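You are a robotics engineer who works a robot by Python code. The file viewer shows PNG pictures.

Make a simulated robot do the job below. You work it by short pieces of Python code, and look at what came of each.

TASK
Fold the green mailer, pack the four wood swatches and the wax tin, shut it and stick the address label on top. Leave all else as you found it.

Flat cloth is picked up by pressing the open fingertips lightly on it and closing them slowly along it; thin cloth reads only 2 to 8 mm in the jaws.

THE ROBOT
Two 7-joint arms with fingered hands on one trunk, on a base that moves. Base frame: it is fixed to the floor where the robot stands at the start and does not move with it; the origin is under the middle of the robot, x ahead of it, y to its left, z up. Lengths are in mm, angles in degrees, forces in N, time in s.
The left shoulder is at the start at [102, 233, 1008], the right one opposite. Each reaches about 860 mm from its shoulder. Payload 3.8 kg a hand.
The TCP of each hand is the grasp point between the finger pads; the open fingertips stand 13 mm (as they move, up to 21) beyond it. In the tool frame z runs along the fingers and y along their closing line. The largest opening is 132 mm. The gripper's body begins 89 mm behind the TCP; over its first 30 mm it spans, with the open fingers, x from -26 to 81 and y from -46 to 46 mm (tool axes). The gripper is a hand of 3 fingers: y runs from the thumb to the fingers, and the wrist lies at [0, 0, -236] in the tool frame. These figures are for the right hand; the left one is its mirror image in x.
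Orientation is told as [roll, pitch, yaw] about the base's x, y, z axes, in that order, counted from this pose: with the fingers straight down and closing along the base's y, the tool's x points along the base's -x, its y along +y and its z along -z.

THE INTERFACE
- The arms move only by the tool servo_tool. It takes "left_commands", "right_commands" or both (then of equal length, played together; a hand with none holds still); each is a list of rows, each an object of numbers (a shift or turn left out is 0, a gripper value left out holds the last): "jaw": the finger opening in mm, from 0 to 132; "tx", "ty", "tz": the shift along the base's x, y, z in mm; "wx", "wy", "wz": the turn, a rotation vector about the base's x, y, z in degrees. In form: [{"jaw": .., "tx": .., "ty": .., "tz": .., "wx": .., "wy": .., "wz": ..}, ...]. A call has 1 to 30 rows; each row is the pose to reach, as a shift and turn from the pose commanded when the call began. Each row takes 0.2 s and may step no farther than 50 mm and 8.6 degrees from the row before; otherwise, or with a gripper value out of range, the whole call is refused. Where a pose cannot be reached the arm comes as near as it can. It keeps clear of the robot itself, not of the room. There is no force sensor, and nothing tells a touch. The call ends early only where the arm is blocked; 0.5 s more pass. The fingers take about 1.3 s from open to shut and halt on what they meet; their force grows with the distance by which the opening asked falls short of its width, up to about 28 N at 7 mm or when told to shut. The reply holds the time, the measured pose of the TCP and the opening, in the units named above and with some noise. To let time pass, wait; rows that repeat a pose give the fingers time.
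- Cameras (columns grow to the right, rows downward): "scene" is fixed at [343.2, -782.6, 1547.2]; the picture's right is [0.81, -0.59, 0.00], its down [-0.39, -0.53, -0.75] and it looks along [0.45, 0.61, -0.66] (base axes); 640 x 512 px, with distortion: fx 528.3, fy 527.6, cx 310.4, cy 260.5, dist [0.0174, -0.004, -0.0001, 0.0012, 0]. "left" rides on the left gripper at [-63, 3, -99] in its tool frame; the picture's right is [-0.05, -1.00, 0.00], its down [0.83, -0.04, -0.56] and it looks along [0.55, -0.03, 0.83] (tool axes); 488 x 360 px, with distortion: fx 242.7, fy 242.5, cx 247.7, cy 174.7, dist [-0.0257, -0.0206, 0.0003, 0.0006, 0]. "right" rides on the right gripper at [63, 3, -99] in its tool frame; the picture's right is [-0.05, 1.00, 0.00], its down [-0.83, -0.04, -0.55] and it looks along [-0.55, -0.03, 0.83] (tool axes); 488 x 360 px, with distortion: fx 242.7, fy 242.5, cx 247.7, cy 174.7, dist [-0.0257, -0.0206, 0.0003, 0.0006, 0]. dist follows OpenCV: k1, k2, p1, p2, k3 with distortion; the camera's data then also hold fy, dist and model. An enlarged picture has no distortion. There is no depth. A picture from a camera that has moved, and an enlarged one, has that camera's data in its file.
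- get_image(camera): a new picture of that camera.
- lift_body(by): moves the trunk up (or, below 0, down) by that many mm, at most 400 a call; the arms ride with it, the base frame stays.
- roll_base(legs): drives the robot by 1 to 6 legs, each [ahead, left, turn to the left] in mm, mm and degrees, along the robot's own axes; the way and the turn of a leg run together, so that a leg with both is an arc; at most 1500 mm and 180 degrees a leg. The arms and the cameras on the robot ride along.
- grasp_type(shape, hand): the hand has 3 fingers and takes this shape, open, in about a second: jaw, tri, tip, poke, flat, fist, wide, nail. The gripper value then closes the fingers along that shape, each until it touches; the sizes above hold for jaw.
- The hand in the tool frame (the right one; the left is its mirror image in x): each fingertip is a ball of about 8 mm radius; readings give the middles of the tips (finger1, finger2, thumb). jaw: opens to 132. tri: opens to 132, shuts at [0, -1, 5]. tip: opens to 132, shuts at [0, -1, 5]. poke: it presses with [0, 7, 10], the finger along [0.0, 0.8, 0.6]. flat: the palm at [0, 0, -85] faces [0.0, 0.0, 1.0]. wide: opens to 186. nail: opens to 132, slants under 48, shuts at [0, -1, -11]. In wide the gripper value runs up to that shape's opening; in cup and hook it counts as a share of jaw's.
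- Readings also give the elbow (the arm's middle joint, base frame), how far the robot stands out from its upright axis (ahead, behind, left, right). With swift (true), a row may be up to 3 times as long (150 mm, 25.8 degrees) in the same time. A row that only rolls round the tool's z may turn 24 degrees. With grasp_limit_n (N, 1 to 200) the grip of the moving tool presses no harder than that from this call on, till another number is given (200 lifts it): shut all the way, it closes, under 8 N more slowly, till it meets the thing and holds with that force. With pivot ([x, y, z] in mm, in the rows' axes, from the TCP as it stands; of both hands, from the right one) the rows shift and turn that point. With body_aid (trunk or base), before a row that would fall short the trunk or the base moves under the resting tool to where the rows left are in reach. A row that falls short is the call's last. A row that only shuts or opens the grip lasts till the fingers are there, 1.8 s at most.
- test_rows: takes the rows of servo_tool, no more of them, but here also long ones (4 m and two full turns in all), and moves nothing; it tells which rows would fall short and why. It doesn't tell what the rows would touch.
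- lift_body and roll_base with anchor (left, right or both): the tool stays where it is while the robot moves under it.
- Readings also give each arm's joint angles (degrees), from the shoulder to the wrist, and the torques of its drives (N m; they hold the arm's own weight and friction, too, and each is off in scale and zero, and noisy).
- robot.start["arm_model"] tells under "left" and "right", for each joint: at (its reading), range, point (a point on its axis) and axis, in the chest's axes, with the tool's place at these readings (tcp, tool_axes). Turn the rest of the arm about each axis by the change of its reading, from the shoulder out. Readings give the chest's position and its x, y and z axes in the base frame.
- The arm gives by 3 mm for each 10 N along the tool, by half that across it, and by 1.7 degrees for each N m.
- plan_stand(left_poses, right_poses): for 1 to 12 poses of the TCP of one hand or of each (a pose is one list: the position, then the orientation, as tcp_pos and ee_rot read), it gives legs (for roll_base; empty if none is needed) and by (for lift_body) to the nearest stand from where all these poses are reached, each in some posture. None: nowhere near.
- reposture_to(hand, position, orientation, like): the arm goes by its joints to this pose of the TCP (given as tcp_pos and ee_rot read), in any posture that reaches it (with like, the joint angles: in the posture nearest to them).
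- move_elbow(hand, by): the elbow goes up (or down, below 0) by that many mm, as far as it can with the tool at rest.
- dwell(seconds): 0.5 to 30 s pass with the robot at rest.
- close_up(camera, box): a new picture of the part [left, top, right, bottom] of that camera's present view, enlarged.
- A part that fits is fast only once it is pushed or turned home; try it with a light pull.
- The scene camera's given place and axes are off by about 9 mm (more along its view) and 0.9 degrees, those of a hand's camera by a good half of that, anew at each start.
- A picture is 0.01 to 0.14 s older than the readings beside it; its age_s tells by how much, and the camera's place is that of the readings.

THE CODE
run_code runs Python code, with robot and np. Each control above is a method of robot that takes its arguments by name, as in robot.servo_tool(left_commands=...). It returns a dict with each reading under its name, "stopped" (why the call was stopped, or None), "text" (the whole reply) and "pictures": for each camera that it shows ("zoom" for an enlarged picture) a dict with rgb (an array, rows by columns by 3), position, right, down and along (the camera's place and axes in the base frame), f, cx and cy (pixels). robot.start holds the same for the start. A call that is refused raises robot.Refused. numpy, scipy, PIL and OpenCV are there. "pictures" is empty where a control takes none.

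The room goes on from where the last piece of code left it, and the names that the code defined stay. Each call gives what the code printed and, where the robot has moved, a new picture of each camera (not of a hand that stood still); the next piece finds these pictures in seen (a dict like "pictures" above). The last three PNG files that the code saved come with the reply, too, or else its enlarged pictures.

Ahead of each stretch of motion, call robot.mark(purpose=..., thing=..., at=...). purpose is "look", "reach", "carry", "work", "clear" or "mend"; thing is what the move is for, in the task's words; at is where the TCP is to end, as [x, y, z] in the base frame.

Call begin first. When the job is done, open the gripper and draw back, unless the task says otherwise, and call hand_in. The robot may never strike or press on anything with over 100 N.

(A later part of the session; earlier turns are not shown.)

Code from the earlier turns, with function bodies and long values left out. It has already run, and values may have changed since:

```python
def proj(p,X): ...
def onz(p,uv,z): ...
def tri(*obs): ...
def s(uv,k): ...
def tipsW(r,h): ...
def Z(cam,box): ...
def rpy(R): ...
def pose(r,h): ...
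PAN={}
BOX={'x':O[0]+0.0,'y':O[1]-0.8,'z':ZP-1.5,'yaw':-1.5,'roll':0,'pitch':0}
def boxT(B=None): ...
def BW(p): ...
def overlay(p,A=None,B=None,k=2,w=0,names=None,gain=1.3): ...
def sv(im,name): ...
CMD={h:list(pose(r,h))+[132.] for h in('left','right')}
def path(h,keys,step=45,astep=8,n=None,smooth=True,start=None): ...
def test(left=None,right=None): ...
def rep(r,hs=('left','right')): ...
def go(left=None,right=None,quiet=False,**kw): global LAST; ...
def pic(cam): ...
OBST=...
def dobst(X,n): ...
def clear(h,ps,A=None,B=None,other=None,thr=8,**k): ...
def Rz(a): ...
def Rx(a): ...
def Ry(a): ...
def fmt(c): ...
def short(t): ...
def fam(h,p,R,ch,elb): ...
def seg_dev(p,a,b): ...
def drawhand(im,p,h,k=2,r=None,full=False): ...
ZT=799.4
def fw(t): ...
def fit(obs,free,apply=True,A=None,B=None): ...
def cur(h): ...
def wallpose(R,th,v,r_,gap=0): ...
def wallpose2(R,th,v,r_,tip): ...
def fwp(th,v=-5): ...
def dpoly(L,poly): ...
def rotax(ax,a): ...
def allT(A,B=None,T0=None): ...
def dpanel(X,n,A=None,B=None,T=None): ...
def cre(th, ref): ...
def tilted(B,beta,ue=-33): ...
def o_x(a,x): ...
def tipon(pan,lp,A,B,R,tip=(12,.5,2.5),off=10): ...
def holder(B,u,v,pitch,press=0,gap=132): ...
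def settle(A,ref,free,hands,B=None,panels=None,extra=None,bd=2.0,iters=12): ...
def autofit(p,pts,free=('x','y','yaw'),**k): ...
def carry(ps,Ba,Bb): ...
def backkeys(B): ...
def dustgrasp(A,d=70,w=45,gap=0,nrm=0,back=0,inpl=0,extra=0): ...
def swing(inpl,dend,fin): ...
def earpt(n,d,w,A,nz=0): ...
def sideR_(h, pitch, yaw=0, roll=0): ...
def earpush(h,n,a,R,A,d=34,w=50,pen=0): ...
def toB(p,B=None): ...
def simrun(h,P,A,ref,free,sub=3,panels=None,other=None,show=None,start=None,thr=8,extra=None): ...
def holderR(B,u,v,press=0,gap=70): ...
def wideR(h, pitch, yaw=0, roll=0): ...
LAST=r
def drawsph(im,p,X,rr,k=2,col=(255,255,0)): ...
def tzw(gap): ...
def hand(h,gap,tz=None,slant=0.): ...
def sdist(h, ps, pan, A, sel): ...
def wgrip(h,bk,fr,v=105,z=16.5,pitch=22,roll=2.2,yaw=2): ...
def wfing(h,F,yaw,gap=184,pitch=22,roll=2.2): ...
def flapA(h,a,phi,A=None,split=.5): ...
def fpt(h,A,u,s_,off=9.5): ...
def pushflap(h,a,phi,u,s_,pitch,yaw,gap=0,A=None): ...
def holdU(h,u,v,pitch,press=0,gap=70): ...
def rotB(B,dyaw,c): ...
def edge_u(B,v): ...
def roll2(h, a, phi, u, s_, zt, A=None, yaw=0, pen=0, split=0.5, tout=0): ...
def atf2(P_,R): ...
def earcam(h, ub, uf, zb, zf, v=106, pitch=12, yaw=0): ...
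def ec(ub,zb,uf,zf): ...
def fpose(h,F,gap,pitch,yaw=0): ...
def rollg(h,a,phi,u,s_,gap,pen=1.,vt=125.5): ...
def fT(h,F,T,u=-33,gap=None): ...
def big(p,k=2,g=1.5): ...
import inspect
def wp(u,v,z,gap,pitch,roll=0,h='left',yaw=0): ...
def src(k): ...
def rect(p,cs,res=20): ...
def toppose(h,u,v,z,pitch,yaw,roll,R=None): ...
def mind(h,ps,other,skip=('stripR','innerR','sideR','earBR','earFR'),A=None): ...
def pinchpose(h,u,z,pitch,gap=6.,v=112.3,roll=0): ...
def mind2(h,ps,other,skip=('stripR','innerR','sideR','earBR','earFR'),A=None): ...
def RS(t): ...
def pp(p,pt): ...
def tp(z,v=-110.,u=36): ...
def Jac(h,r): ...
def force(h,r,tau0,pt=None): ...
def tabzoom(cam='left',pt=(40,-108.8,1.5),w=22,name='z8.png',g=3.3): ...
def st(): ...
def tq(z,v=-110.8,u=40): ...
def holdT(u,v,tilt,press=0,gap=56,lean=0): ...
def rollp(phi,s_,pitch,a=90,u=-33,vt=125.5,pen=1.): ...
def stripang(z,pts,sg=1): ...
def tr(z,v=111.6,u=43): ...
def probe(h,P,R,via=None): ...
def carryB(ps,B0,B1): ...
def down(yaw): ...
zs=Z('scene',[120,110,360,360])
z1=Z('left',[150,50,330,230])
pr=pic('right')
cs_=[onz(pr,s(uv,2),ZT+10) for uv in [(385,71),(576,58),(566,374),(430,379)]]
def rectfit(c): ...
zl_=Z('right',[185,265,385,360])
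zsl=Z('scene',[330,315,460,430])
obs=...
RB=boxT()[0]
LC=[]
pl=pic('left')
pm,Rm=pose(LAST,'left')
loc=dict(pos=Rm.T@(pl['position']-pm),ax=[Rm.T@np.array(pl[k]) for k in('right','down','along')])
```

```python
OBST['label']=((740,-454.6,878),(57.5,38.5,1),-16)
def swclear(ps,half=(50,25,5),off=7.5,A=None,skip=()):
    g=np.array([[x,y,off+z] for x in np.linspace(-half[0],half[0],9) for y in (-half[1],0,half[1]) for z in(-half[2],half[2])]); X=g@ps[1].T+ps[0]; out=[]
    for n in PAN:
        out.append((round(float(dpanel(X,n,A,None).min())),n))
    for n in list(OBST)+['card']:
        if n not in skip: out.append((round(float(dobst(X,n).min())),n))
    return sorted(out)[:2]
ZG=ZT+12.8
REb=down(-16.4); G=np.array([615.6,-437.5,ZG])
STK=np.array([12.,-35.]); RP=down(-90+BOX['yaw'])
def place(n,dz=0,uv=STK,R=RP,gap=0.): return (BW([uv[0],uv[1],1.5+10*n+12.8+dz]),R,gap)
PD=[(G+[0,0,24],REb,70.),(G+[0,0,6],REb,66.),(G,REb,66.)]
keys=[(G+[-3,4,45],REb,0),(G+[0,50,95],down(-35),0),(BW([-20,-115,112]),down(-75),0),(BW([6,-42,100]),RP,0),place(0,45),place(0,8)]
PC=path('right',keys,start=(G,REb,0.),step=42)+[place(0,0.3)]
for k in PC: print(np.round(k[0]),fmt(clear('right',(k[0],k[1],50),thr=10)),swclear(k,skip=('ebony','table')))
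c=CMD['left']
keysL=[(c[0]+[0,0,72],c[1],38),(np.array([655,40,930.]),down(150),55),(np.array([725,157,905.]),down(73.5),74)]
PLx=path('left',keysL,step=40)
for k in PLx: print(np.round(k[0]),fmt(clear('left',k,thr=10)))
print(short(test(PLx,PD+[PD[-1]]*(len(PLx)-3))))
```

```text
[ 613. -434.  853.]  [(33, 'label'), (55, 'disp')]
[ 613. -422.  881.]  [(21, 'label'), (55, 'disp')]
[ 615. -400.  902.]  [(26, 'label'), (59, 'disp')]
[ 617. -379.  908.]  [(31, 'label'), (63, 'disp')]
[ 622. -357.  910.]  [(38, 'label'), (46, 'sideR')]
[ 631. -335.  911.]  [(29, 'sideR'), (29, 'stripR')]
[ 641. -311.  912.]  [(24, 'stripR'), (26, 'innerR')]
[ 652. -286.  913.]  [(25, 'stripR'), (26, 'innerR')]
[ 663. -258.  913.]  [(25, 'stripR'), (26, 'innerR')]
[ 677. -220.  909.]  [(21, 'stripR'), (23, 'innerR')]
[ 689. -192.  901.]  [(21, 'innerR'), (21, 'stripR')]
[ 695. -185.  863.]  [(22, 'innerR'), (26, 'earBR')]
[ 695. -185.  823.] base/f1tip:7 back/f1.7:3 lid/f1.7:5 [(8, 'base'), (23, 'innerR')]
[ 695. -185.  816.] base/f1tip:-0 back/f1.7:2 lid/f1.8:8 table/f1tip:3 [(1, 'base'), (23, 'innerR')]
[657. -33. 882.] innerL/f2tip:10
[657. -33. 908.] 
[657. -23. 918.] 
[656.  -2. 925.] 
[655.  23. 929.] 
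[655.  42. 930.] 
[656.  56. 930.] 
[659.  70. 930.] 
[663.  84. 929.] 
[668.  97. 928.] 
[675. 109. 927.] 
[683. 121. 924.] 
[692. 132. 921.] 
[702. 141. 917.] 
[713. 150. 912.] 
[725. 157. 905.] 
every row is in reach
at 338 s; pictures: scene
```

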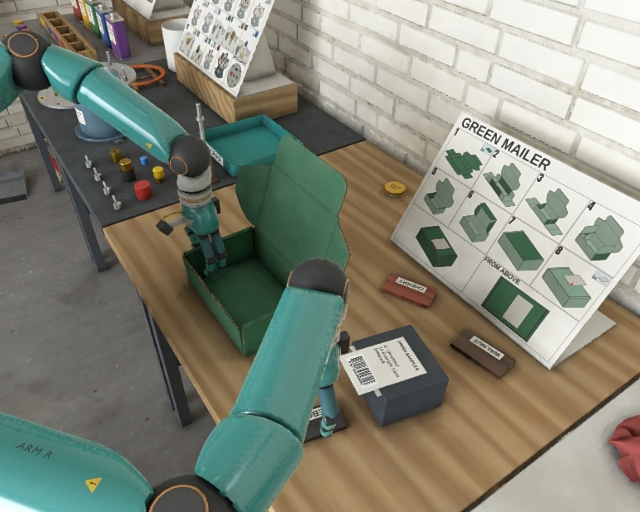

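```python
ps_=pic('scene'); pr_=pic('right'); pl_=pic('left')
sv(overlay(ps_,k=2,gain=1.2),'a.png'); sv(big(pr_,2,1.3),'b.png'); sv(big(pl_,2,1.3),'c.png')
print(len(PD),len(PLx),len(PC))
for p in PD: print('PD',p[0],rpy(p[1]),p[2])
for p in PLx: print('PL',p[0],rpy(p[1]),p[2])
for p in PC: print('PC',p[0],rpy(p[1]),p[2])
rep(LAST)
```

```text
3 16 14
PD [ 615.6 -437.5  836.2] [  0.    0.  -16.4] 70.0
PD [ 615.6 -437.5  818.2] [  0.    0.  -16.4] 66.0
PD [ 615.6 -437.5  812.2] [  0.    0.  -16.4] 66.0
PL [657.4 -33.4 882.1] [   0.     0.  -179.8] 36.10157697622872
PL [657.4 -33.3 908.2] [  0.    0.  179.4] 38.41236079772047
PL [656.9 -23.  917.7] [  0.    0.  171.9] 42.67813041679885
PL [656.1  -1.5 924.6] [  0.    0.  164.3] 46.943900035877235
PL [655.3  22.8 928.8] [  0.    0.  156.7] 51.20966965495562
PL [655.   41.6 930. ] [  0.    0.  149.2] 55.20942938901379
PL [656.   56.1 930. ] [  0.    0.  141.6] 57.08848645011241
PL [658.6  70.3 929.8] [  0.   0. 134.] 58.96754351121103
PL [662.6  83.9 929.3] [  0.    0.  126.5] 60.846600572309654
PL [668.1  97.  928.3] [  0.    0.  118.9] 62.725657633408275
PL [674.8 109.3 926.8] [  0.    0.  111.3] 64.6047146945069
PL [682.8 120.9 924.5] [  0.    0.  103.8] 66.48377175560552
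PL [691.9 131.5 921.3] [ 0.   0.  96.2] 68.36282881670414
PL [702.  141.2 917.1] [ 0.   0.  88.6] 70.24188587780276
PL [713.1 149.7 911.7] [ 0.   0.  81.1] 72.12094293890138
PL [725. 157. 905.] [ 0.   0.  73.5] 74.0
PC [ 612.7 -434.2  853.2] [  0.    0.  -16.4] 0.0
PC [ 613.1 -422.3  881.4] [  0.   0. -23.] 0.0
PC [ 614.5 -400.3  902.3] [  0.    0.  -30.6] 0.0
PC [ 616.8 -378.6  908.1] [  0.    0.  -38.3] 0.0
PC [ 622.3 -357.3  910. ] [  0.    0.  -45.9] 0.0
PC [ 630.6 -335.   911.4] [  0.    0.  -53.5] 0.0
PC [ 640.8 -311.4  912.3] [  0.    0.  -61.1] 0.0
PC [ 651.8 -286.1  912.8] [  0.    0.  -68.7] 0.0
PC [ 662.8 -258.4  912.8] [  0.    0.  -76.4] 0.0
PC [ 676.8 -219.9  909.4] [  0.   0. -84.] 0.0
PC [ 688.8 -192.   901.2] [  0.    0.  -91.6] 0.0
PC [ 695.3 -184.9  863.3] [  0.    0.  -91.8] 0.0
PC [ 695.3 -184.9  823.2] [  0.    0.  -91.8] 0.0
PC [ 695.3 -184.9  815.5] [  0.    0.  -91.8] 0.0
left tcp [657.  -34.2 834.3] err [-0.4 -0.8 -0.9] aerr [-0.3 -0.1 -0.1] gap 34.8 tips [[-13.4, 24.5, 4.8], [12.1, 24.6, 5.1], [0.4, -25.8, 4.4]] 
    q [128.4, 40.3, -112.4, 84.1, -65.7, 61.7, 150.1] tau [17.15, 3.74, 5.48, -2.07, -0.05, -0.07, 0.03] elbow [502.8, 186.9, 1199.0]
right tcp [ 617.2 -439.1  862.8] err [-1.1  0.4  1.4] aerr [ 0.3 -0.1  0.1] gap 76.0 tips [[11.6, 45.8, 5.5], [-12.4, 44.9, 5.8], [-0.4, -46.9, 3.2]] 
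    q [79.4, 81.7, -51.6, 100.1, 90.4, -89.8, -35.9] tau [12.07, 9.23, 6.52, -0.02, 0.04, -0.02, -0.02] elbow [363.1, -599.2, 1098.4]
t 338.4 stopped None chest [145.6, -89.3, 1101.0]
at 338 s; pictures: a.png, b.png, c.png
```

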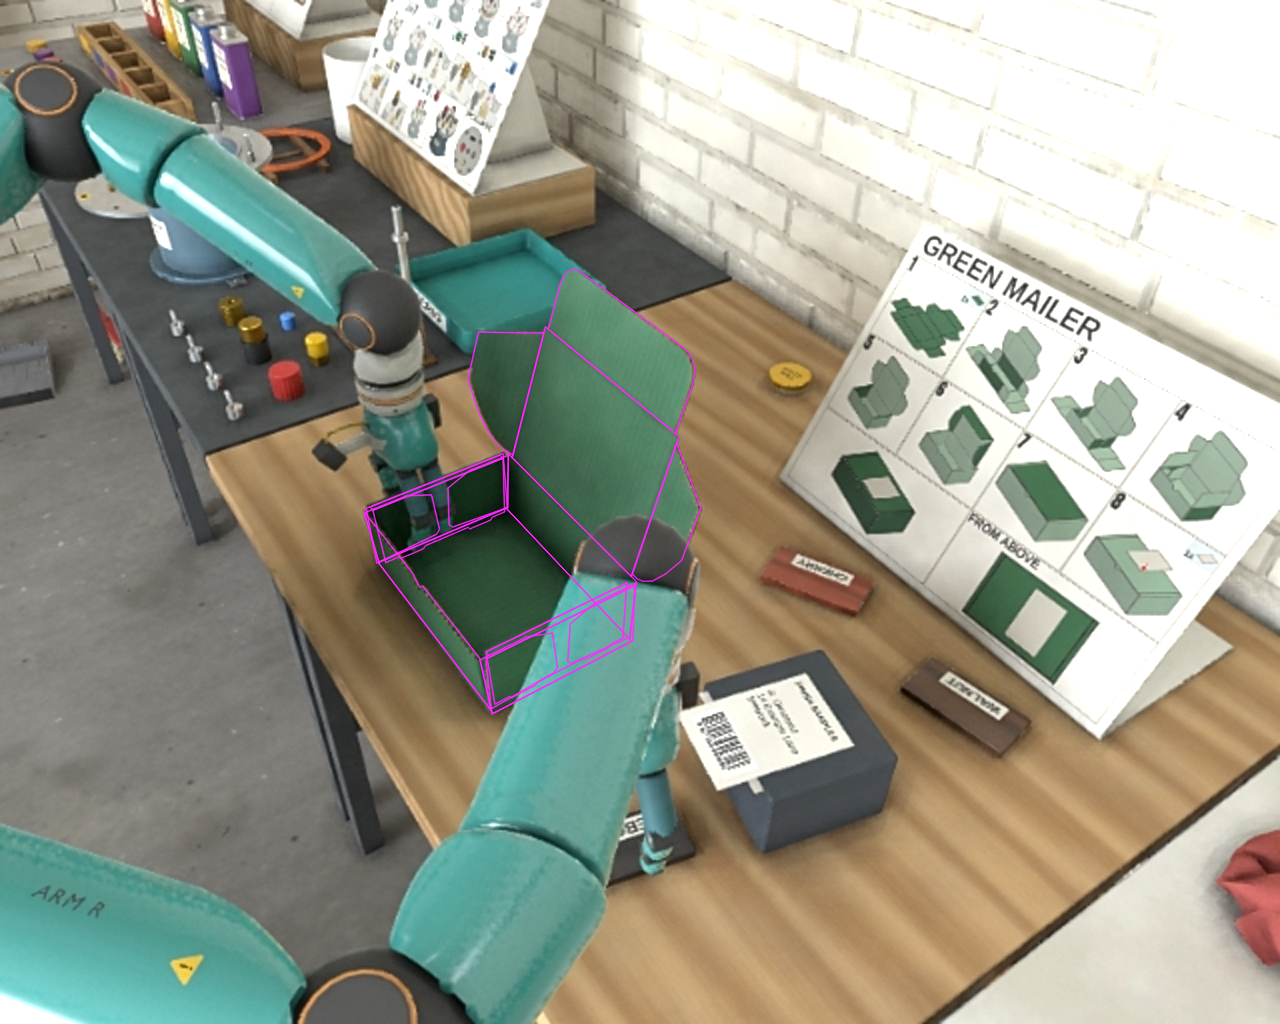

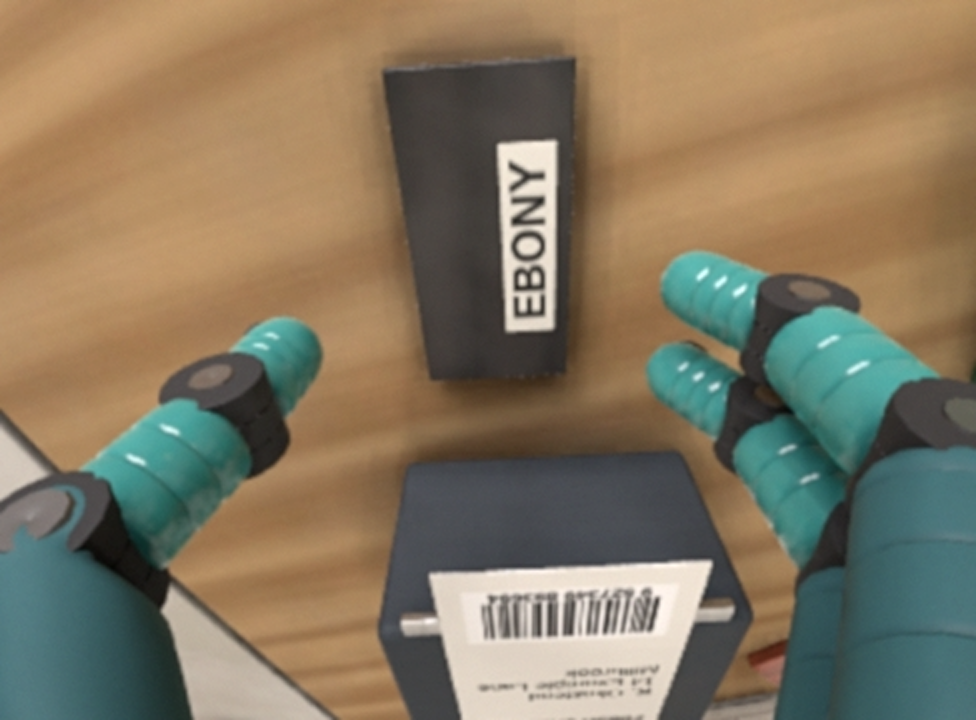

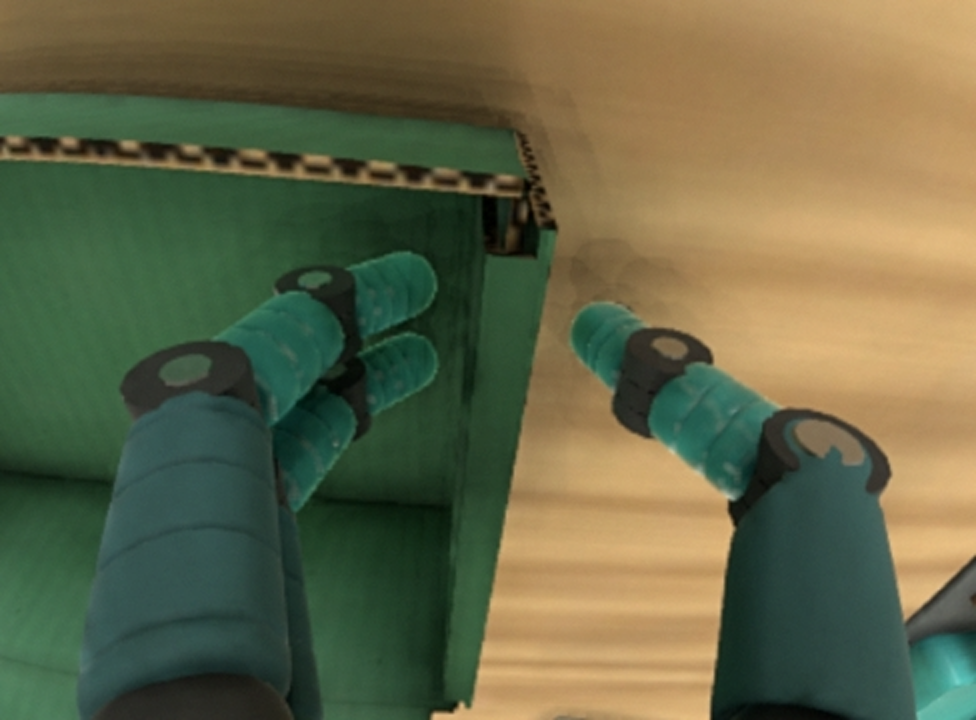

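```python
z=Z('scene',[385,105,640,375]); sv(big(z,2,1.0),'a.png'); print(z['rgb'].shape)
z=Z('scene',[470,240,610,352]); sv(big(z,2,1.0),'b.png')
z=Z('scene',[400,170,560,298]); sv(big(z,2,1.0),'c.png')
```

```text
(512, 640, 3)
at 338 s; pictures: a.png, b.png, c.png
```

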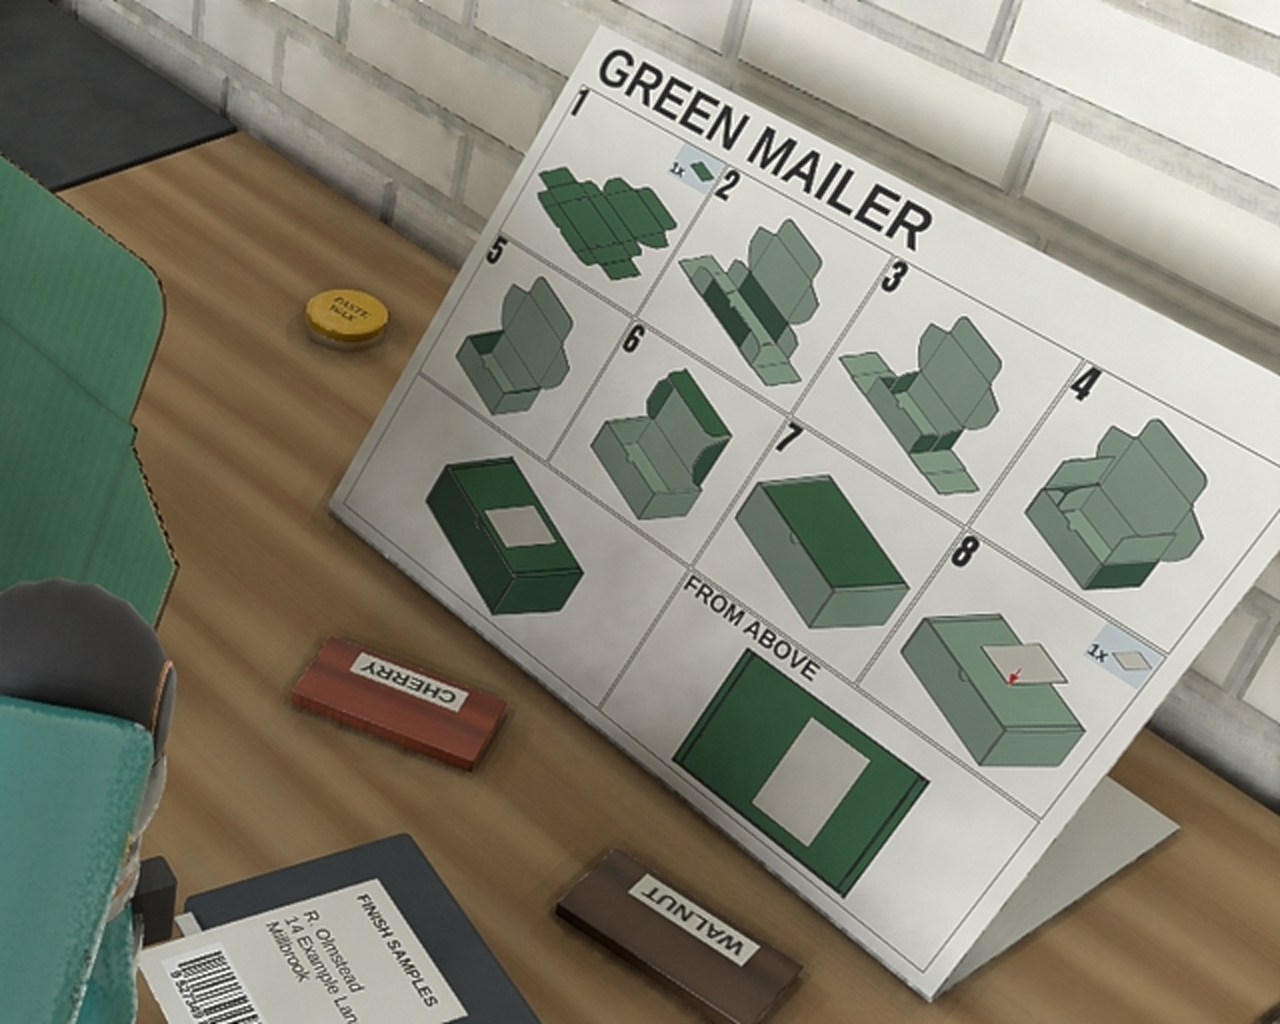

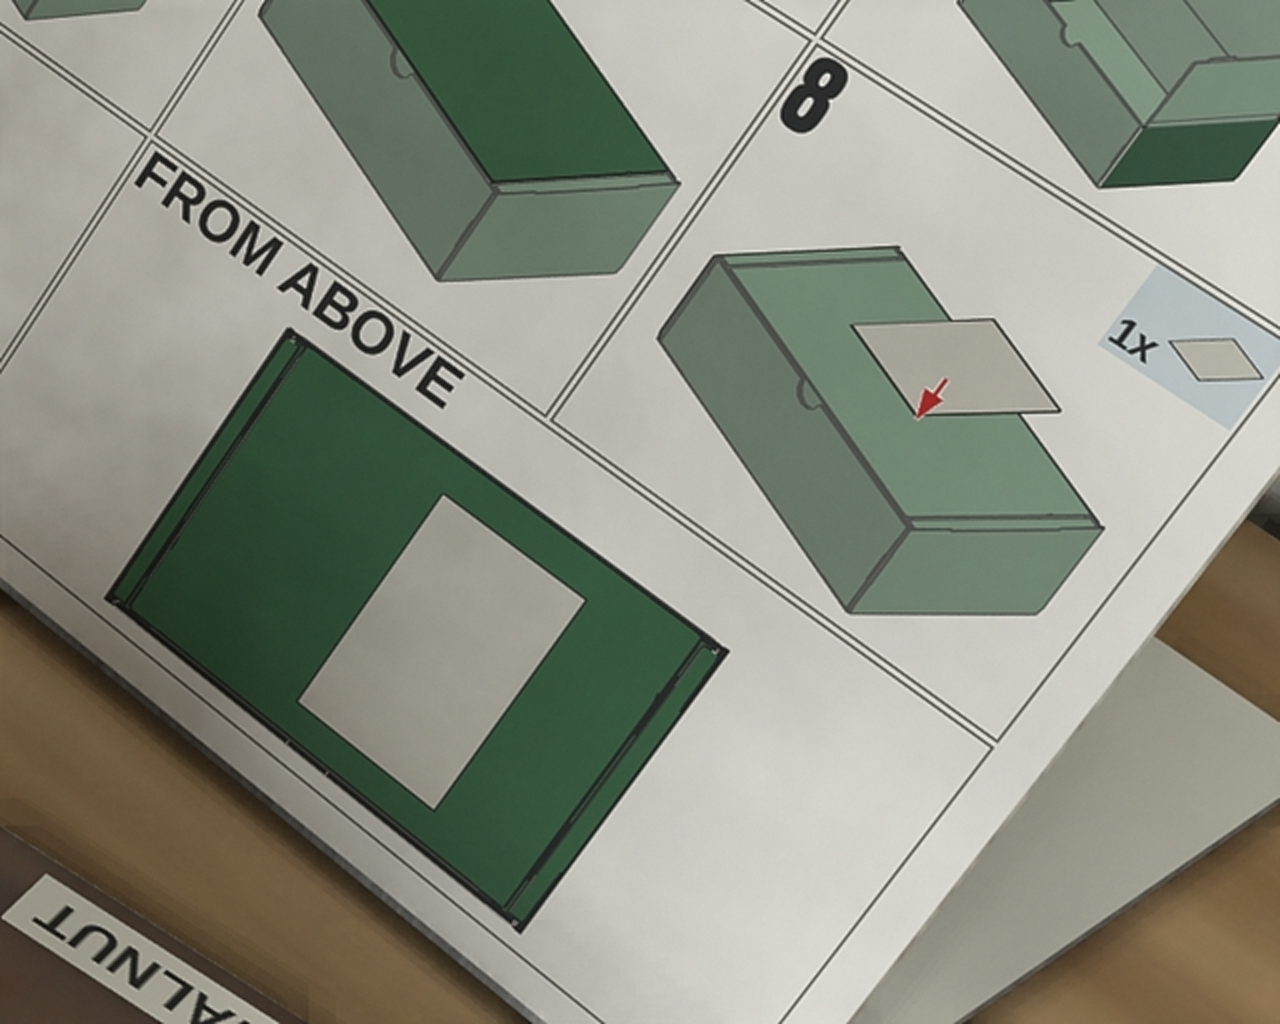

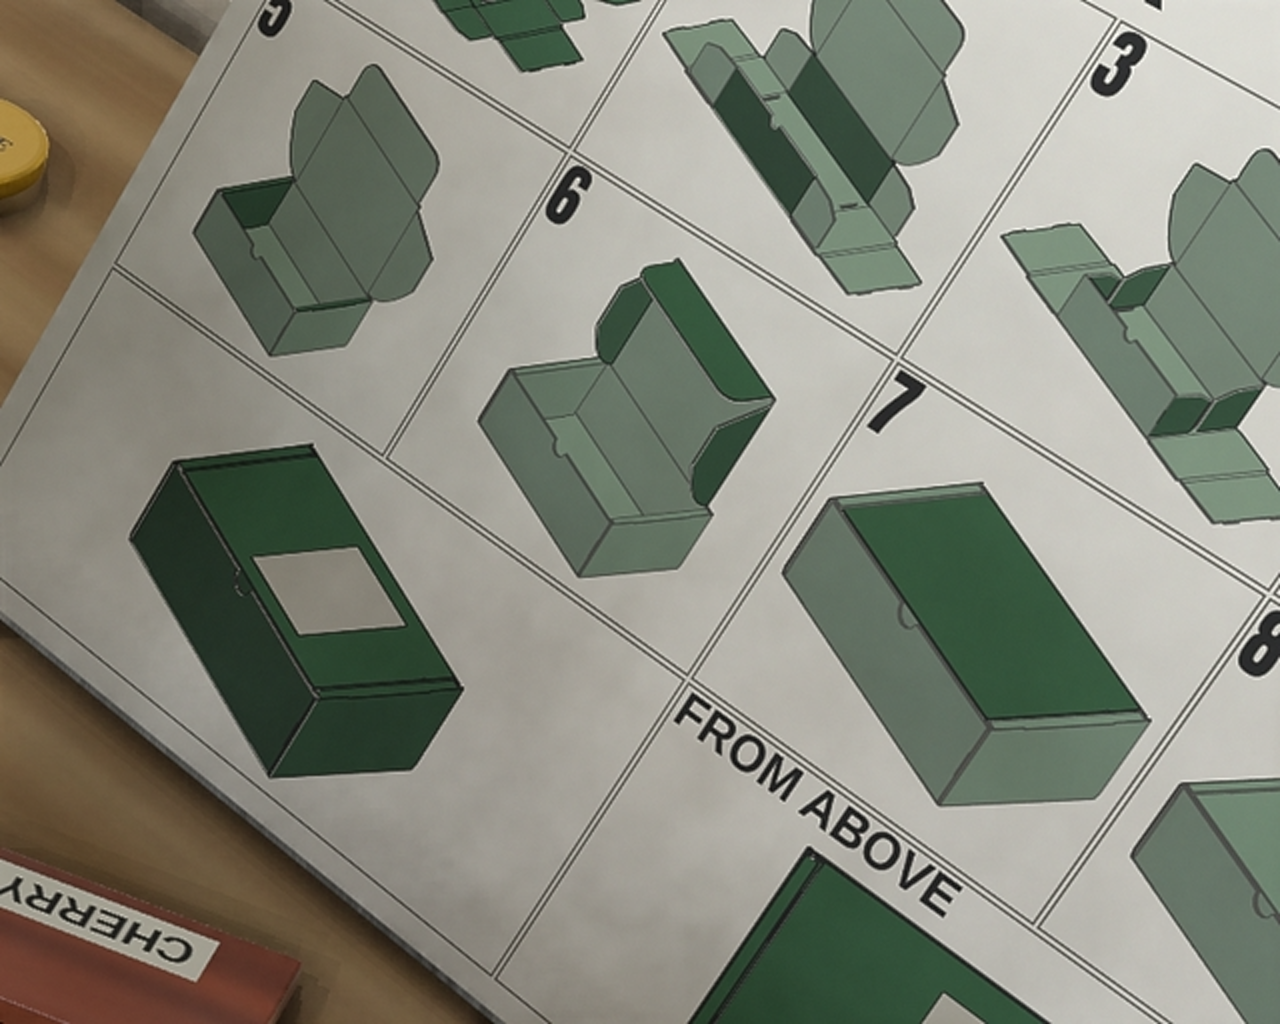

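```python
STK=np.array([3.,-33.])
def place(n,dz=0,uv=None,R=None,gap=0.):
    uv=STK if uv is None else uv; R=RP if R is None else R
    return (BW([uv[0],uv[1],1.5+10*n+12.8+dz]),R,gap)
print(rpy(RP), place(0)[0], BW([0,0,0]))
pl=place(0)[0]
keys=[(G+[-3,3,42],REb,0),((616,-385,906),down(-36),0),((660,-255,910),down(-76),0),((pl[0],pl[1]-4,895),down(-91),0),((pl[0],pl[1],850),RP,0),(place(0,9)[0],RP,0)]
PC=path('right',keys,start=(G,REb,0.))+[place(0,0.5)]
ob=OBST.pop('ebony')
for p in PC:
    q=(p[0],p[1],50.)
    print(p[0],rpy(p[1])[2],swclear(q),mind2('right',q,None,skip=()),fmt(clear('right',q)))
OBST['ebony']=ob
print(mind2('right',(pl,RP,60.),None,skip=()), mind2('right',(pl,RP,64.),None,skip=()))
print(short(test(left=PLx,right=PD+[PD[-1]]*(len(PLx)-len(PD)))))
print(short(test(right=PD+PC)))
```

```text
[  0.    0.  -91.8] [ 686.4 -182.6  815.2] [ 684.4 -149.5  800.9]
[ 612.6 -434.2  855.7] -16.788907670663498 [(31, 'label'), (44, 'table')] [(108.2, 'sideR/f1.7'), (109.3, 'stripR/f1.7'), (111.7, 'earFR/f1.7')] 
[ 613.3 -419.4  884.2] -24.682480557044492 [(21, 'label'), (55, 'disp')] [(105.0, 'sideR/f1.7'), (105.5, 'stripR/f1.7'), (108.5, 'earFR/f1.7')] 
[ 615.1 -395.2  903.2] -32.57605344342548 [(27, 'label'), (60, 'disp')] [(90.8, 'sideR/f1tip'), (91.9, 'stripR/f1tip'), (94.3, 'earFR/f1tip')] 
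[ 617.9 -372.3  906.9] -40.46962632980648 [(32, 'label'), (61, 'sideR')] [(71.2, 'sideR/f1tip'), (72.0, 'stripR/f1tip'), (74.7, 'earFR/f1tip')] 
[ 623.9 -349.2  908.2] -48.36319921618747 [(38, 'sideR'), (38, 'stripR')] [(52.1, 'sideR/f1tip'), (52.7, 'stripR/f1tip'), (55.6, 'earFR/f1tip')] 
[ 632.7 -324.6  909.1] -56.25677210256846 [(22, 'stripR'), (23, 'sideR')] [(34.6, 'sideR/f1tip'), (34.6, 'stripR/f1tip'), (38.7, 'earFR/f1tip')] 
[ 643.2 -298.4  909.7] -64.15034498894946 [(22, 'stripR'), (23, 'innerR')] [(22.0, 'stripR/f1tip'), (23.1, 'sideR/f1tip'), (24.9, 'innerR/f1tip')] 
[ 654.4 -270.1  910. ] -72.04391787533045 [(22, 'stripR'), (23, 'innerR')] [(21.7, 'stripR/f2tip'), (22.9, 'sideR/f2tip'), (23.4, 'innerR/f1tip')] 
[ 667.5 -235.6  908.8] -79.93749076171143 [(21, 'stripR'), (22, 'innerR')] [(23.7, 'stripR/thtip'), (24.3, 'innerR/thtip'), (27.4, 'earFR/thtip')] 
[ 684.1 -194.   900.3] -87.83106364809242 [(18, 'innerR'), (18, 'stripR')] [(34.3, 'lid/f2.7'), (40.2, 'back/f2tip'), (42.6, 'front/thtip')] 
[ 686.4 -183.4  871.6] -91.49003390735679 [(24, 'innerR'), (25, 'stripR')] [(24.1, 'lid/f2.7'), (33.0, 'back/f2.1'), (37.6, 'front/th.5')] 
[ 686.4 -182.6  824.2] -91.83302244505383 [(9, 'base'), (12, 'table')] [(8.3, 'base/f1tip'), (12.0, 'back/f1.7'), (13.5, 'lid/f1.7')] 
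[ 686.4 -182.6  815.7] -91.83302244505377 [(1, 'base'), (4, 'table')] [(-0.2, 'base/f1tip'), (11.3, 'back/f1.7'), (16.4, 'lid/f2.8')] base/f1tip:-0 table/f1tip:3
[(-0.7, 'base/f1tip'), (8.3, 'back/f1.7'), (13.8, 'lid/f1.8')] [(-0.7, 'base/f1tip'), (7.2, 'back/f2.7'), (12.8, 'lid/f2.7')]
every row is in reach
every row is in reach
at 338 s; pictures: scene
```

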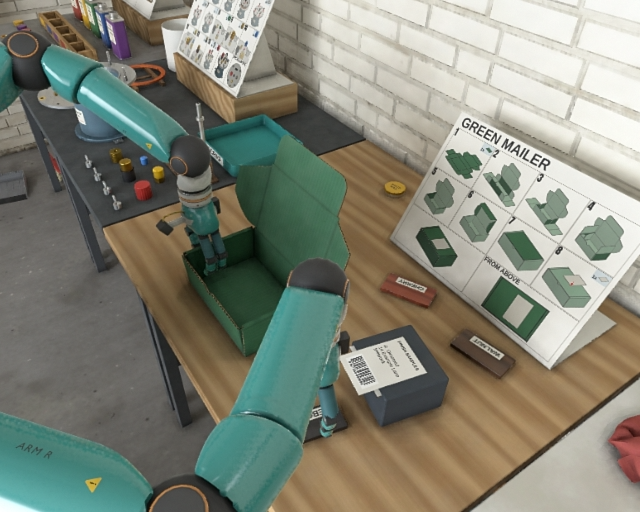

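```python
G[2]=811.8
PD=[(np.array([615.9,-437.6,835.]),REb,70.),(np.array([G[0]+0.4,G[1],817.]),REb,66.),(G+[0.5,0,0],REb,66.)]
TR0=np.array(LAST['right_joint torques'])
robot.mark(purpose='reach',thing='ebony wood swatch',at=[float(x) for x in G])
r=go(left=PLx[:7],right=PD+[PD[-1]]+[(PD[-1][0],REb,0.)]*3,grasp_limit_n=14)
print(force('right',r,TR0))
```

```text
NOTE ["left joints allow a turn about the tool's z of: [280.0, -70.0]", "right joints allow a turn about the tool's z of: [200.0, -130.0]"]
left tcp [653.5  56.9 930.5] err [-2.5  0.8  0.5] aerr [-0.  -0.2 -0.1] gap 56.4 tips [[-11.7, 36.2, 4.7], [12.4, 36.1, 4.3], [-0.3, -37.1, 4.7]] 
    q [132.6, 57.8, -106.3, 91.2, -66.0, 73.7, 104.7] tau [16.48, 1.59, 5.57, -2.58, -0.1, -0.04, 0.03] elbow [458.6, 270.5, 1238.0]
right tcp [ 616.2 -436.3  815.9] err [0.1 1.2 4.1] aerr [ 0.1 -0.   0.1] gap 45.3 tips [[12.3, 32.6, 4.7], [-12.3, 33.0, 6.3], [-0.4, -31.4, 5.1]] 
    q [75.0, 79.2, -53.5, 99.6, 86.3, -84.8, -35.4] tau [9.84, 7.83, 4.37, 0.04, -0.23, -0.06, 0.0] elbow [364.7, -598.9, 1079.9]
t 340.3 stopped None chest [144.4, -89.9, 1102.3]
(array([-0.3, -0.3,  6.3]), array([ 0.2, -0.1, -0.2,  0.1, -0.3, -0.1,  0. ]), array([ 0.4,  0.2,  0.3,  0. ,  0. ,  0. , -0. ]))
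at 340 s; pictures: scene, right, left
```

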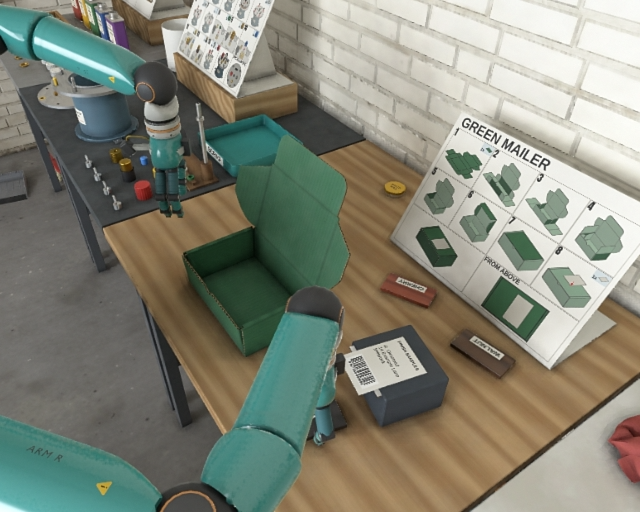

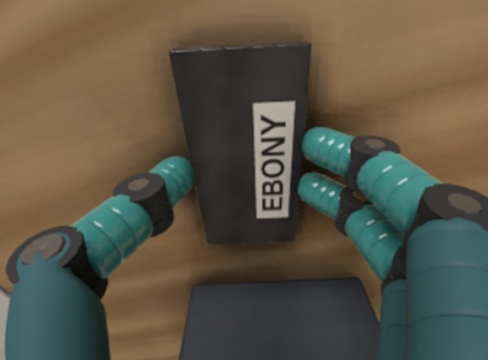

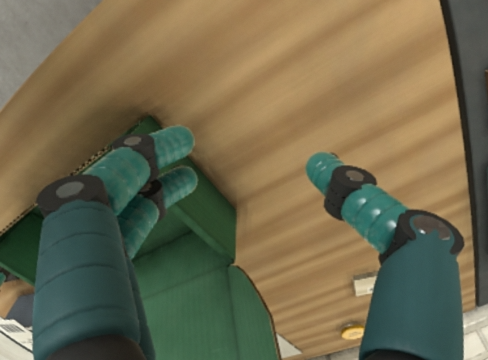

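```python
zr=Z('right',[130,20,360,260]); sv(big(zr,2,1.5),'a.png'); print(zr['rgb'].shape)
zs=Z('scene',[280,385,370,457]); sv(big(zs,2,1.4),'b.png')
print(tipsW(LAST,'right'))
```

```text
(360, 488, 3)
[[ 613.5 -401.6  811.3]
 [ 637.3 -408.1  809.7]
 [ 607.8 -466.5  810.7]]
at 340 s; pictures: a.png, b.png
```

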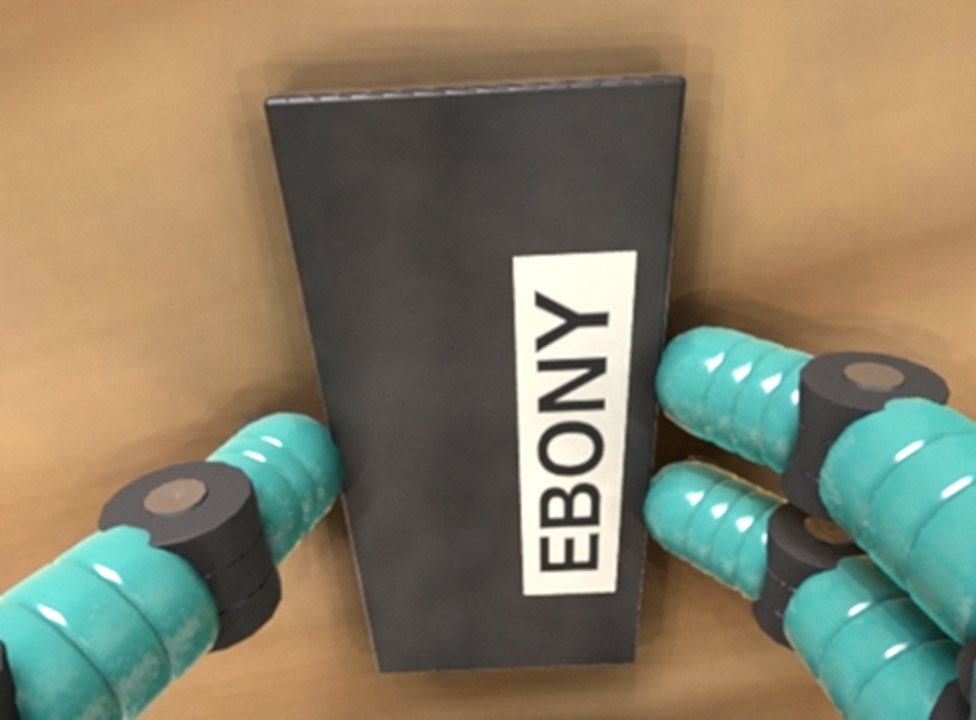

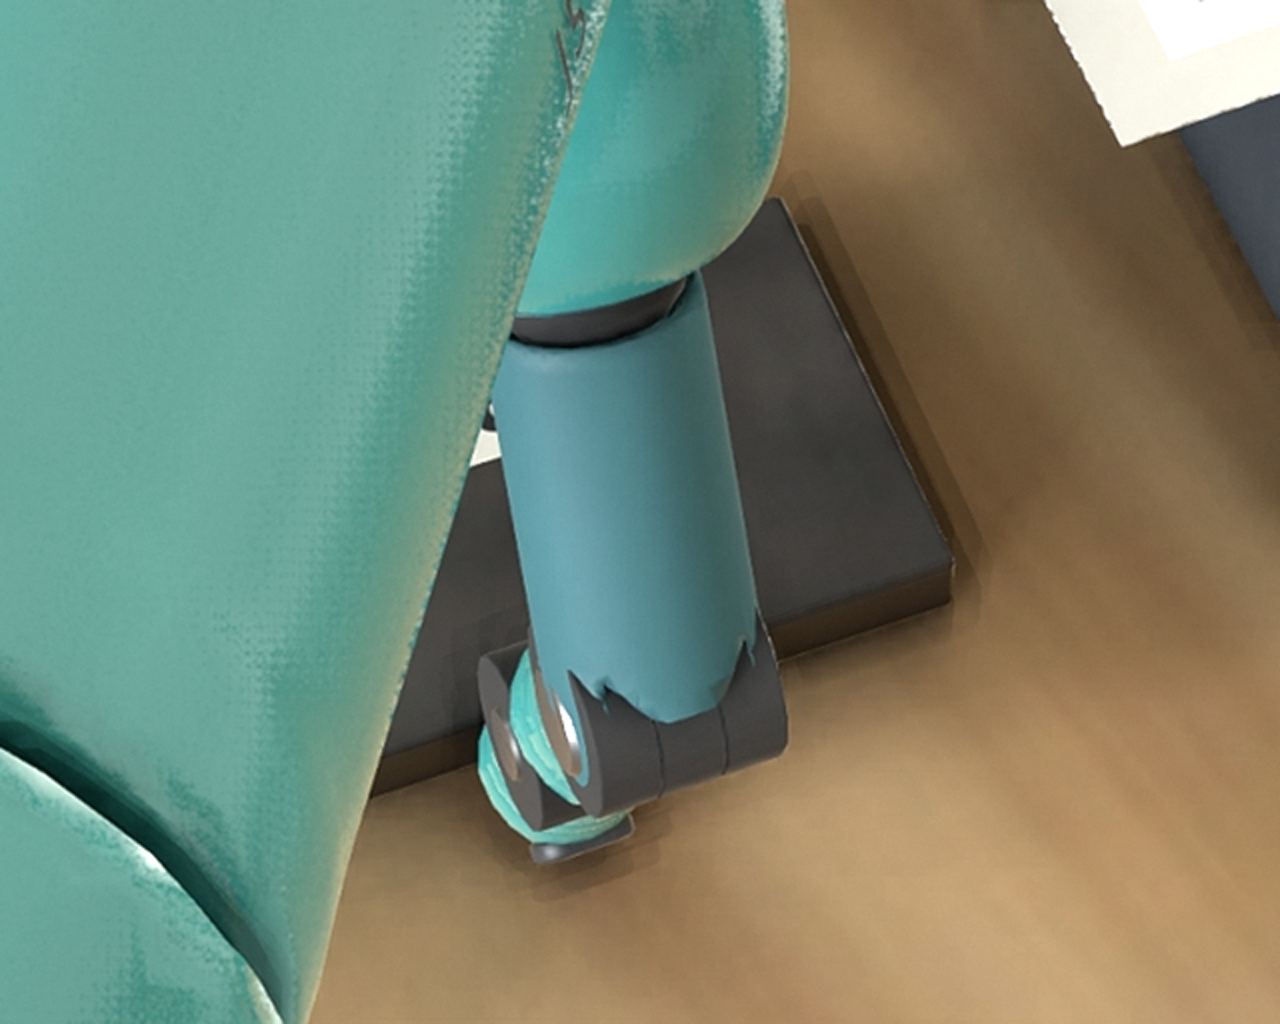

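```python
from scipy.optimize import least_squares
def swfit(p,uvs,dims=None,x0=None,free_z=True):
    uvs=np.array(uvs,float)
    def model(x):
        L,Wd=dims if dims else x[6:8]
        c=np.array([[-L/2,-Wd/2,0],[-L/2,Wd/2,0],[L/2,Wd/2,0],[L/2,-Wd/2,0]])
        return c@(Rz(x[3])@Ry(x[4])@Rx(x[5])).T+x[:3]
    f=lambda x:(proj(p,model(x))-uvs).ravel()
    r_=least_squares(f,x0); print('x',r_.x,'res',np.abs(r_.fun).max().round(2)); return r_.x
uv=[s(q,2) for q in [(266,100),(685,77),(634,662),(380,671)]]
rectfit([onz(zr,q,ZT+10) for q in uv]); rectfit([onz(zr,q,ZT+12) for q in uv])
x=swfit(zr,uv,(100,50),[616,-437,809,-16,0,0])
# triangulate with the hover picture
uvh=[s(q,2) for q in [(384,70),(576,58),(565,375),(431,379)]]
for a,b in zip(uv,uvh): print(tri((zr,a),(pr_,b)))
```

```text
centre [ 617.1 -433.4  809.4] len 103.0 wid 50.9 yaw -16.7 -16.5
centre [ 615.9 -433.   811.4] len 100.8 wid 49.8 yaw -16.7 -16.5
x [ 615.6 -432.9  811.4  -16.6   -0.8   -0.2] res 0.58
(array([ 560.3, -454.4,  772.5]), [0.6, 0.6])
(array([ 569.5, -403.7,  851.3]), [1.5, 1.5])
(array([ 667.8, -425.4,  814.2]), [2.2, 2.2])
(array([ 655.6, -472.6,  812. ]), [1.8, 1.8])
at 340 s; pictures: none, as the robot has not moved
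```

```python
OBST.pop('ebony',None)
HS=16.5  # swatch bottom below the TCP
def place(n,dz=0,uv=None,R=None,gap=0.,th=11.):
    uv=STK if uv is None else uv; R=RP if R is None else R
    return (BW([uv[0],uv[1],1.5+th*n+HS+dz]),R,gap)
pl=place(0)[0]
keys=[(G+[-3,3,44],REb,0),((616,-385,910),down(-36),0),((660,-255,914),down(-76),0),((pl[0],pl[1]-4,898),down(-91),0),((pl[0],pl[1],855),RP,0),(place(0,9)[0],RP,0)]
PC=path('right',keys)
robot.mark(purpose='carry',thing='ebony wood swatch',at=[float(x) for x in pl])
r=go(left=PLx[7:],right=PC)
```

```text
NOTE ["left joints allow a turn about the tool's z of: [190.0, -160.0]", "right joints allow a turn about the tool's z of: [120.0, -230.0]"]
left tcp [724.6 155.5 904.6] err [-0.4 -1.5 -0.4] aerr [-0.   0.2  0.1] gap 73.0 tips [[-12.4, 45.0, 4.5], [12.0, 45.3, 5.5], [0.2, -43.9, 3.9]] 
    q [120.8, 60.2, -99.6, 72.1, -69.9, 79.1, 17.2] tau [16.19, 2.75, 5.9, -2.4, -0.04, -0.06, 0.0] elbow [467.2, 297.4, 1190.7]
right tcp [ 686.6 -182.6  828.4] err [ 0.2 -0.   0.5] aerr [-0.2 -0.1  0. ] gap 44.7 tips [[11.7, 31.9, 5.2], [-12.4, 30.7, 5.7], [-0.3, -29.4, 5.0]] 
    q [96.0, 40.9, -62.0, 78.3, 78.8, -93.6, 58.1] tau [17.19, 4.71, 5.91, 1.12, 0.06, -0.03, -0.03] elbow [496.5, -415.1, 1052.4]
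t 343.2 stopped None chest [144.9, -90.0, 1102.2]
at 343 s; pictures: scene, right, left
```

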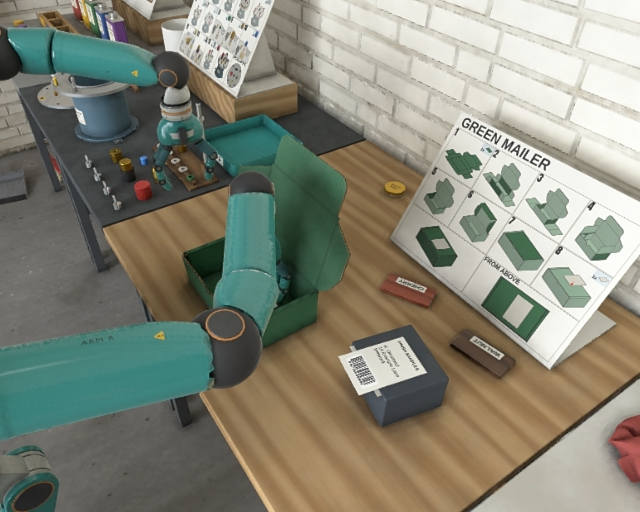

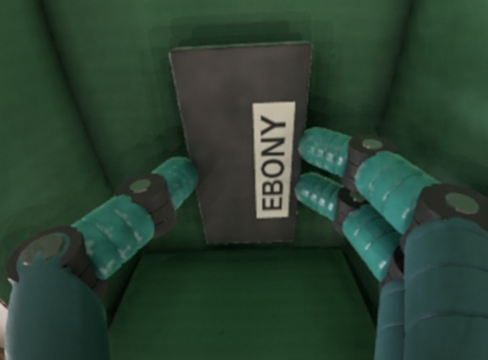

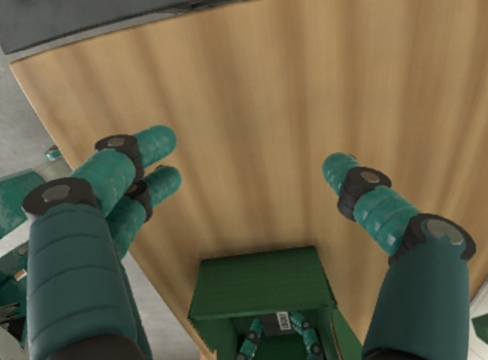

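```python
print(LAST['text'])
print({k:v for k,v in robot.start.items() if k not in('pictures','arm_model','text')})
print(robot.start['text'][:3000])
```

```text
time: 343.2
left_tcp_pos: [724.6, 155.5, 904.6]
left_ee_rot: [0.2, 0.1, 73.6]
left_finger_gap: 73.0
left_shape: wide
left_fingertips: [[-12.4, 45.0, 4.5], [12.0, 45.3, 5.5], [0.2, -43.9, 3.9]]
left_joint angles: [120.8, 60.2, -99.6, 72.1, -69.9, 79.1, 17.2]
left_joint torques: [16.19, 2.75, 5.9, -2.4, -0.04, -0.06, 0.0]
left_elbow: [467.2, 297.4, 1190.7]
right_tcp_pos: [686.6, -182.6, 828.4]
right_ee_rot: [0.1, -0.2, -91.8]
right_finger_gap: 44.7
right_shape: jaw
right_fingertips: [[11.7, 31.9, 5.2], [-12.4, 30.7, 5.7], [-0.3, -29.4, 5.0]]
right_joint angles: [96.0, 40.9, -62.0, 78.3, 78.8, -93.6, 58.1]
right_joint torques: [17.19, 4.71, 5.91, 1.12, 0.06, -0.03, -0.03]
right_elbow: [496.5, -415.1, 1052.4]
left joints allow a turn about the tool's z of: [190.0, -160.0]
right joints allow a turn about the tool's z of: [120.0, -230.0]
trunk travel left (down, up): [-400.0, 82.0]
robot x, y, heading: [110.4, -93.1, 0.1]
stands out: [689.0, 280.0, 464.0, 395.0]
chest position: [144.9, -90.0, 1102.2]
chest axes: [[0.9151, 0.0014, -0.4031], [-0.0015, 1.0, -0.0001], [0.4031, 0.0007, 0.9151]]
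{'stopped': None, 'time': 0.0, 'left_tcp_pos': [437.2, 44.6, 972.6], 'left_ee_rot': [0.0, 0.0, 0.1], 'left_finger_gap': 131.8, 'left_shape': 'jaw', 'left_fingertips': [[-12.4, 74.6, 4.9], [12.2, 73.3, 4.9], [-0.3, -75.4, 3.9]], 'left_joint angles': [126.4, 46.7, -50.0, 102.9, -73.1, 115.2, 0.2], 'left_joint torques': [15.04, 2.94, 5.83, -1.04, -0.01, -0.07, -0.05], 'left_elbow': [408.5, 310.6, 1077.9], 'right_tcp_pos': [298.0, -322.4, 1090.7], 'right_ee_rot': [0.0, -0.1, 0.0], 'right_finger_gap': 131.8, 'right_shape': 'jaw', 'right_fingertips': [[11.5, 74.4, 4.6], [-11.7, 74.1, 5.9], [-0.7, -75.3, 3.7]], 'right_joint angles': [61.4, 128.5, 16.8, 110.3, -36.9, 114.0, 135.8], 'right_joint torques': [3.04, 8.28, 3.51, -3.51, -0.01, 0.05, -0.01], 'right_elbow': [101.9, -498.3, 1183.2], 'trunk travel left (down, up)': [-300.0, 182.0], 'robot x, y, heading': [-0.4, 0.8, 0.2], 'stands out': [524.0, 289.0, 377.0, 578.0], 'chest position': [55.4, -0.7, 1002.3], 'chest axes': [[0.8433, 0.0, -0.5375], [0.0, 1.0, 0.0], [0.5375, 0.0, 0.8433]]}
time: 0.0
left_tcp_pos: [437.2, 44.6, 972.6]
left_ee_rot: [0.0, 0.0, 0.1]
left_finger_gap: 131.8
left_shape: jaw
left_fingertips: [[-12.4, 74.6, 4.9], [12.2, 73.3, 4.9], [-0.3, -75.4, 3.9]]
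left_joint angles: [126.4, 46.7, -50.0, 102.9, -73.1, 115.2, 0.2]
left_joint torques: [15.04, 2.94, 5.83, -1.04, -0.01, -0.07, -0.05]
left_elbow: [408.5, 310.6, 1077.9]
right_tcp_pos: [298.0, -322.4, 1090.7]
right_ee_rot: [0.0, -0.1, 0.0]
right_finger_gap: 131.8
right_shape: jaw
right_fingertips: [[11.5, 74.4, 4.6], [-11.7, 74.1, 5.9], [-0.7, -75.3, 3.7]]
right_joint angles: [61.4, 128.5, 16.8, 110.3, -36.9, 114.0, 135.8]
right_joint torques: [3.04, 8.28, 3.51, -3.51, -0.01, 0.05, -0.01]
right_elbow: [101.9, -498.3, 1183.2]
trunk travel left (down, up): [-300.0, 182.0]
robot x, y, heading: [-0.4, 0.8, 0.2]
stands out: [524.0, 289.0, 377.0, 578.0]
chest position: [55.4, -0.7, 1002.3]
chest axes: [[0.8433, 0.0, -0.5375], [0.0, 1.0, 0.0], [0.5375, 0.0, 0.8433]]
at 343 s; pictures: none, as the robot has not moved
```

```python
RWa=down(-82.6)
p0=place(0,-0.5)[0]
PO=path('right',[((p0[0]-1,p0[1],865),RP,62),((p0[0]-10,p0[1]-22,906),RP,64),((650,-300,922),down(-86),68),((635.4,-414.6,920),RWa,70)],start=(p0,RP,60.))
for p in PO: print(p[0],mind2('right',p,None,skip=()),fmt(clear('right',p)))
print(short(test(right=[(p0,RP,0.),(p0,RP,60.)]+PO)))
TR0=np.array(LAST['right_joint torques'])
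r=go(right=[(p0+[0,0,2],RP,0.),(p0,RP,0.)]); print(force('right',r,TR0))
```

```text
[ 685.5 -182.6  862.8] [(19.4, 'lid/f1.7'), (25.2, 'back/f1.5'), (28.4, 'front/th.5')] 
[ 677.6 -201.2  903.7] [(32.8, 'front/thtip'), (38.6, 'lid/f1.7'), (41.5, 'innerR/f2tip')] 
[ 666.  -236.2  915.6] [(28.2, 'stripR/f2tip'), (29.2, 'innerR/f2tip'), (31.7, 'sideR/f2tip')] 
[ 653.6 -282.5  921.5] [(32.7, 'stripR/f1tip'), (34.1, 'sideR/f1tip'), (34.5, 'innerR/f1tip')] 
[ 645.5 -326.4  922. ] [(53.2, 'sideR/f1tip'), (53.2, 'stripR/f1tip'), (56.2, 'dustR/f2.7')] 
[ 639.3 -370.1  921.5] [(69.9, 'dustR/f1.7'), (88.6, 'sideR/f1tip'), (89.2, 'stripR/f1tip')] 
[ 635.4 -414.6  920. ] [(98.1, 'dustR/f1.7'), (128.6, 'sideR/f1tip'), (129.5, 'stripR/f1tip')] 
every row is in reach
NOTE ["right joints allow a turn about the tool's z of: [120.0, -230.0]"]
right tcp [ 687.  -181.7  817. ] err [ 0.6  0.9 -1.4] aerr [-0.2 -0.1  0.3] gap 44.7 tips [[11.7, 31.9, 5.2], [-12.4, 30.7, 5.7], [-0.3, -29.4, 5.0]] 
    q [95.2, 40.6, -62.3, 78.1, 78.2, -92.8, 57.9] tau [17.14, 4.48, 5.98, 1.21, -0.09, 0.13, -0.02] elbow [498.4, -412.1, 1044.4]
t 344.0 stopped None chest [144.9, -90.1, 1102.2]
(array([-0.5, -0.6,  0.5]), array([-0. ,  0. ,  0. ,  0.1, -0.1, -0. ,  0. ]), array([ 0.5,  0.1,  0.3,  0.1, -0. , -0. ,  0. ]))
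at 344 s; pictures: scene, right
```

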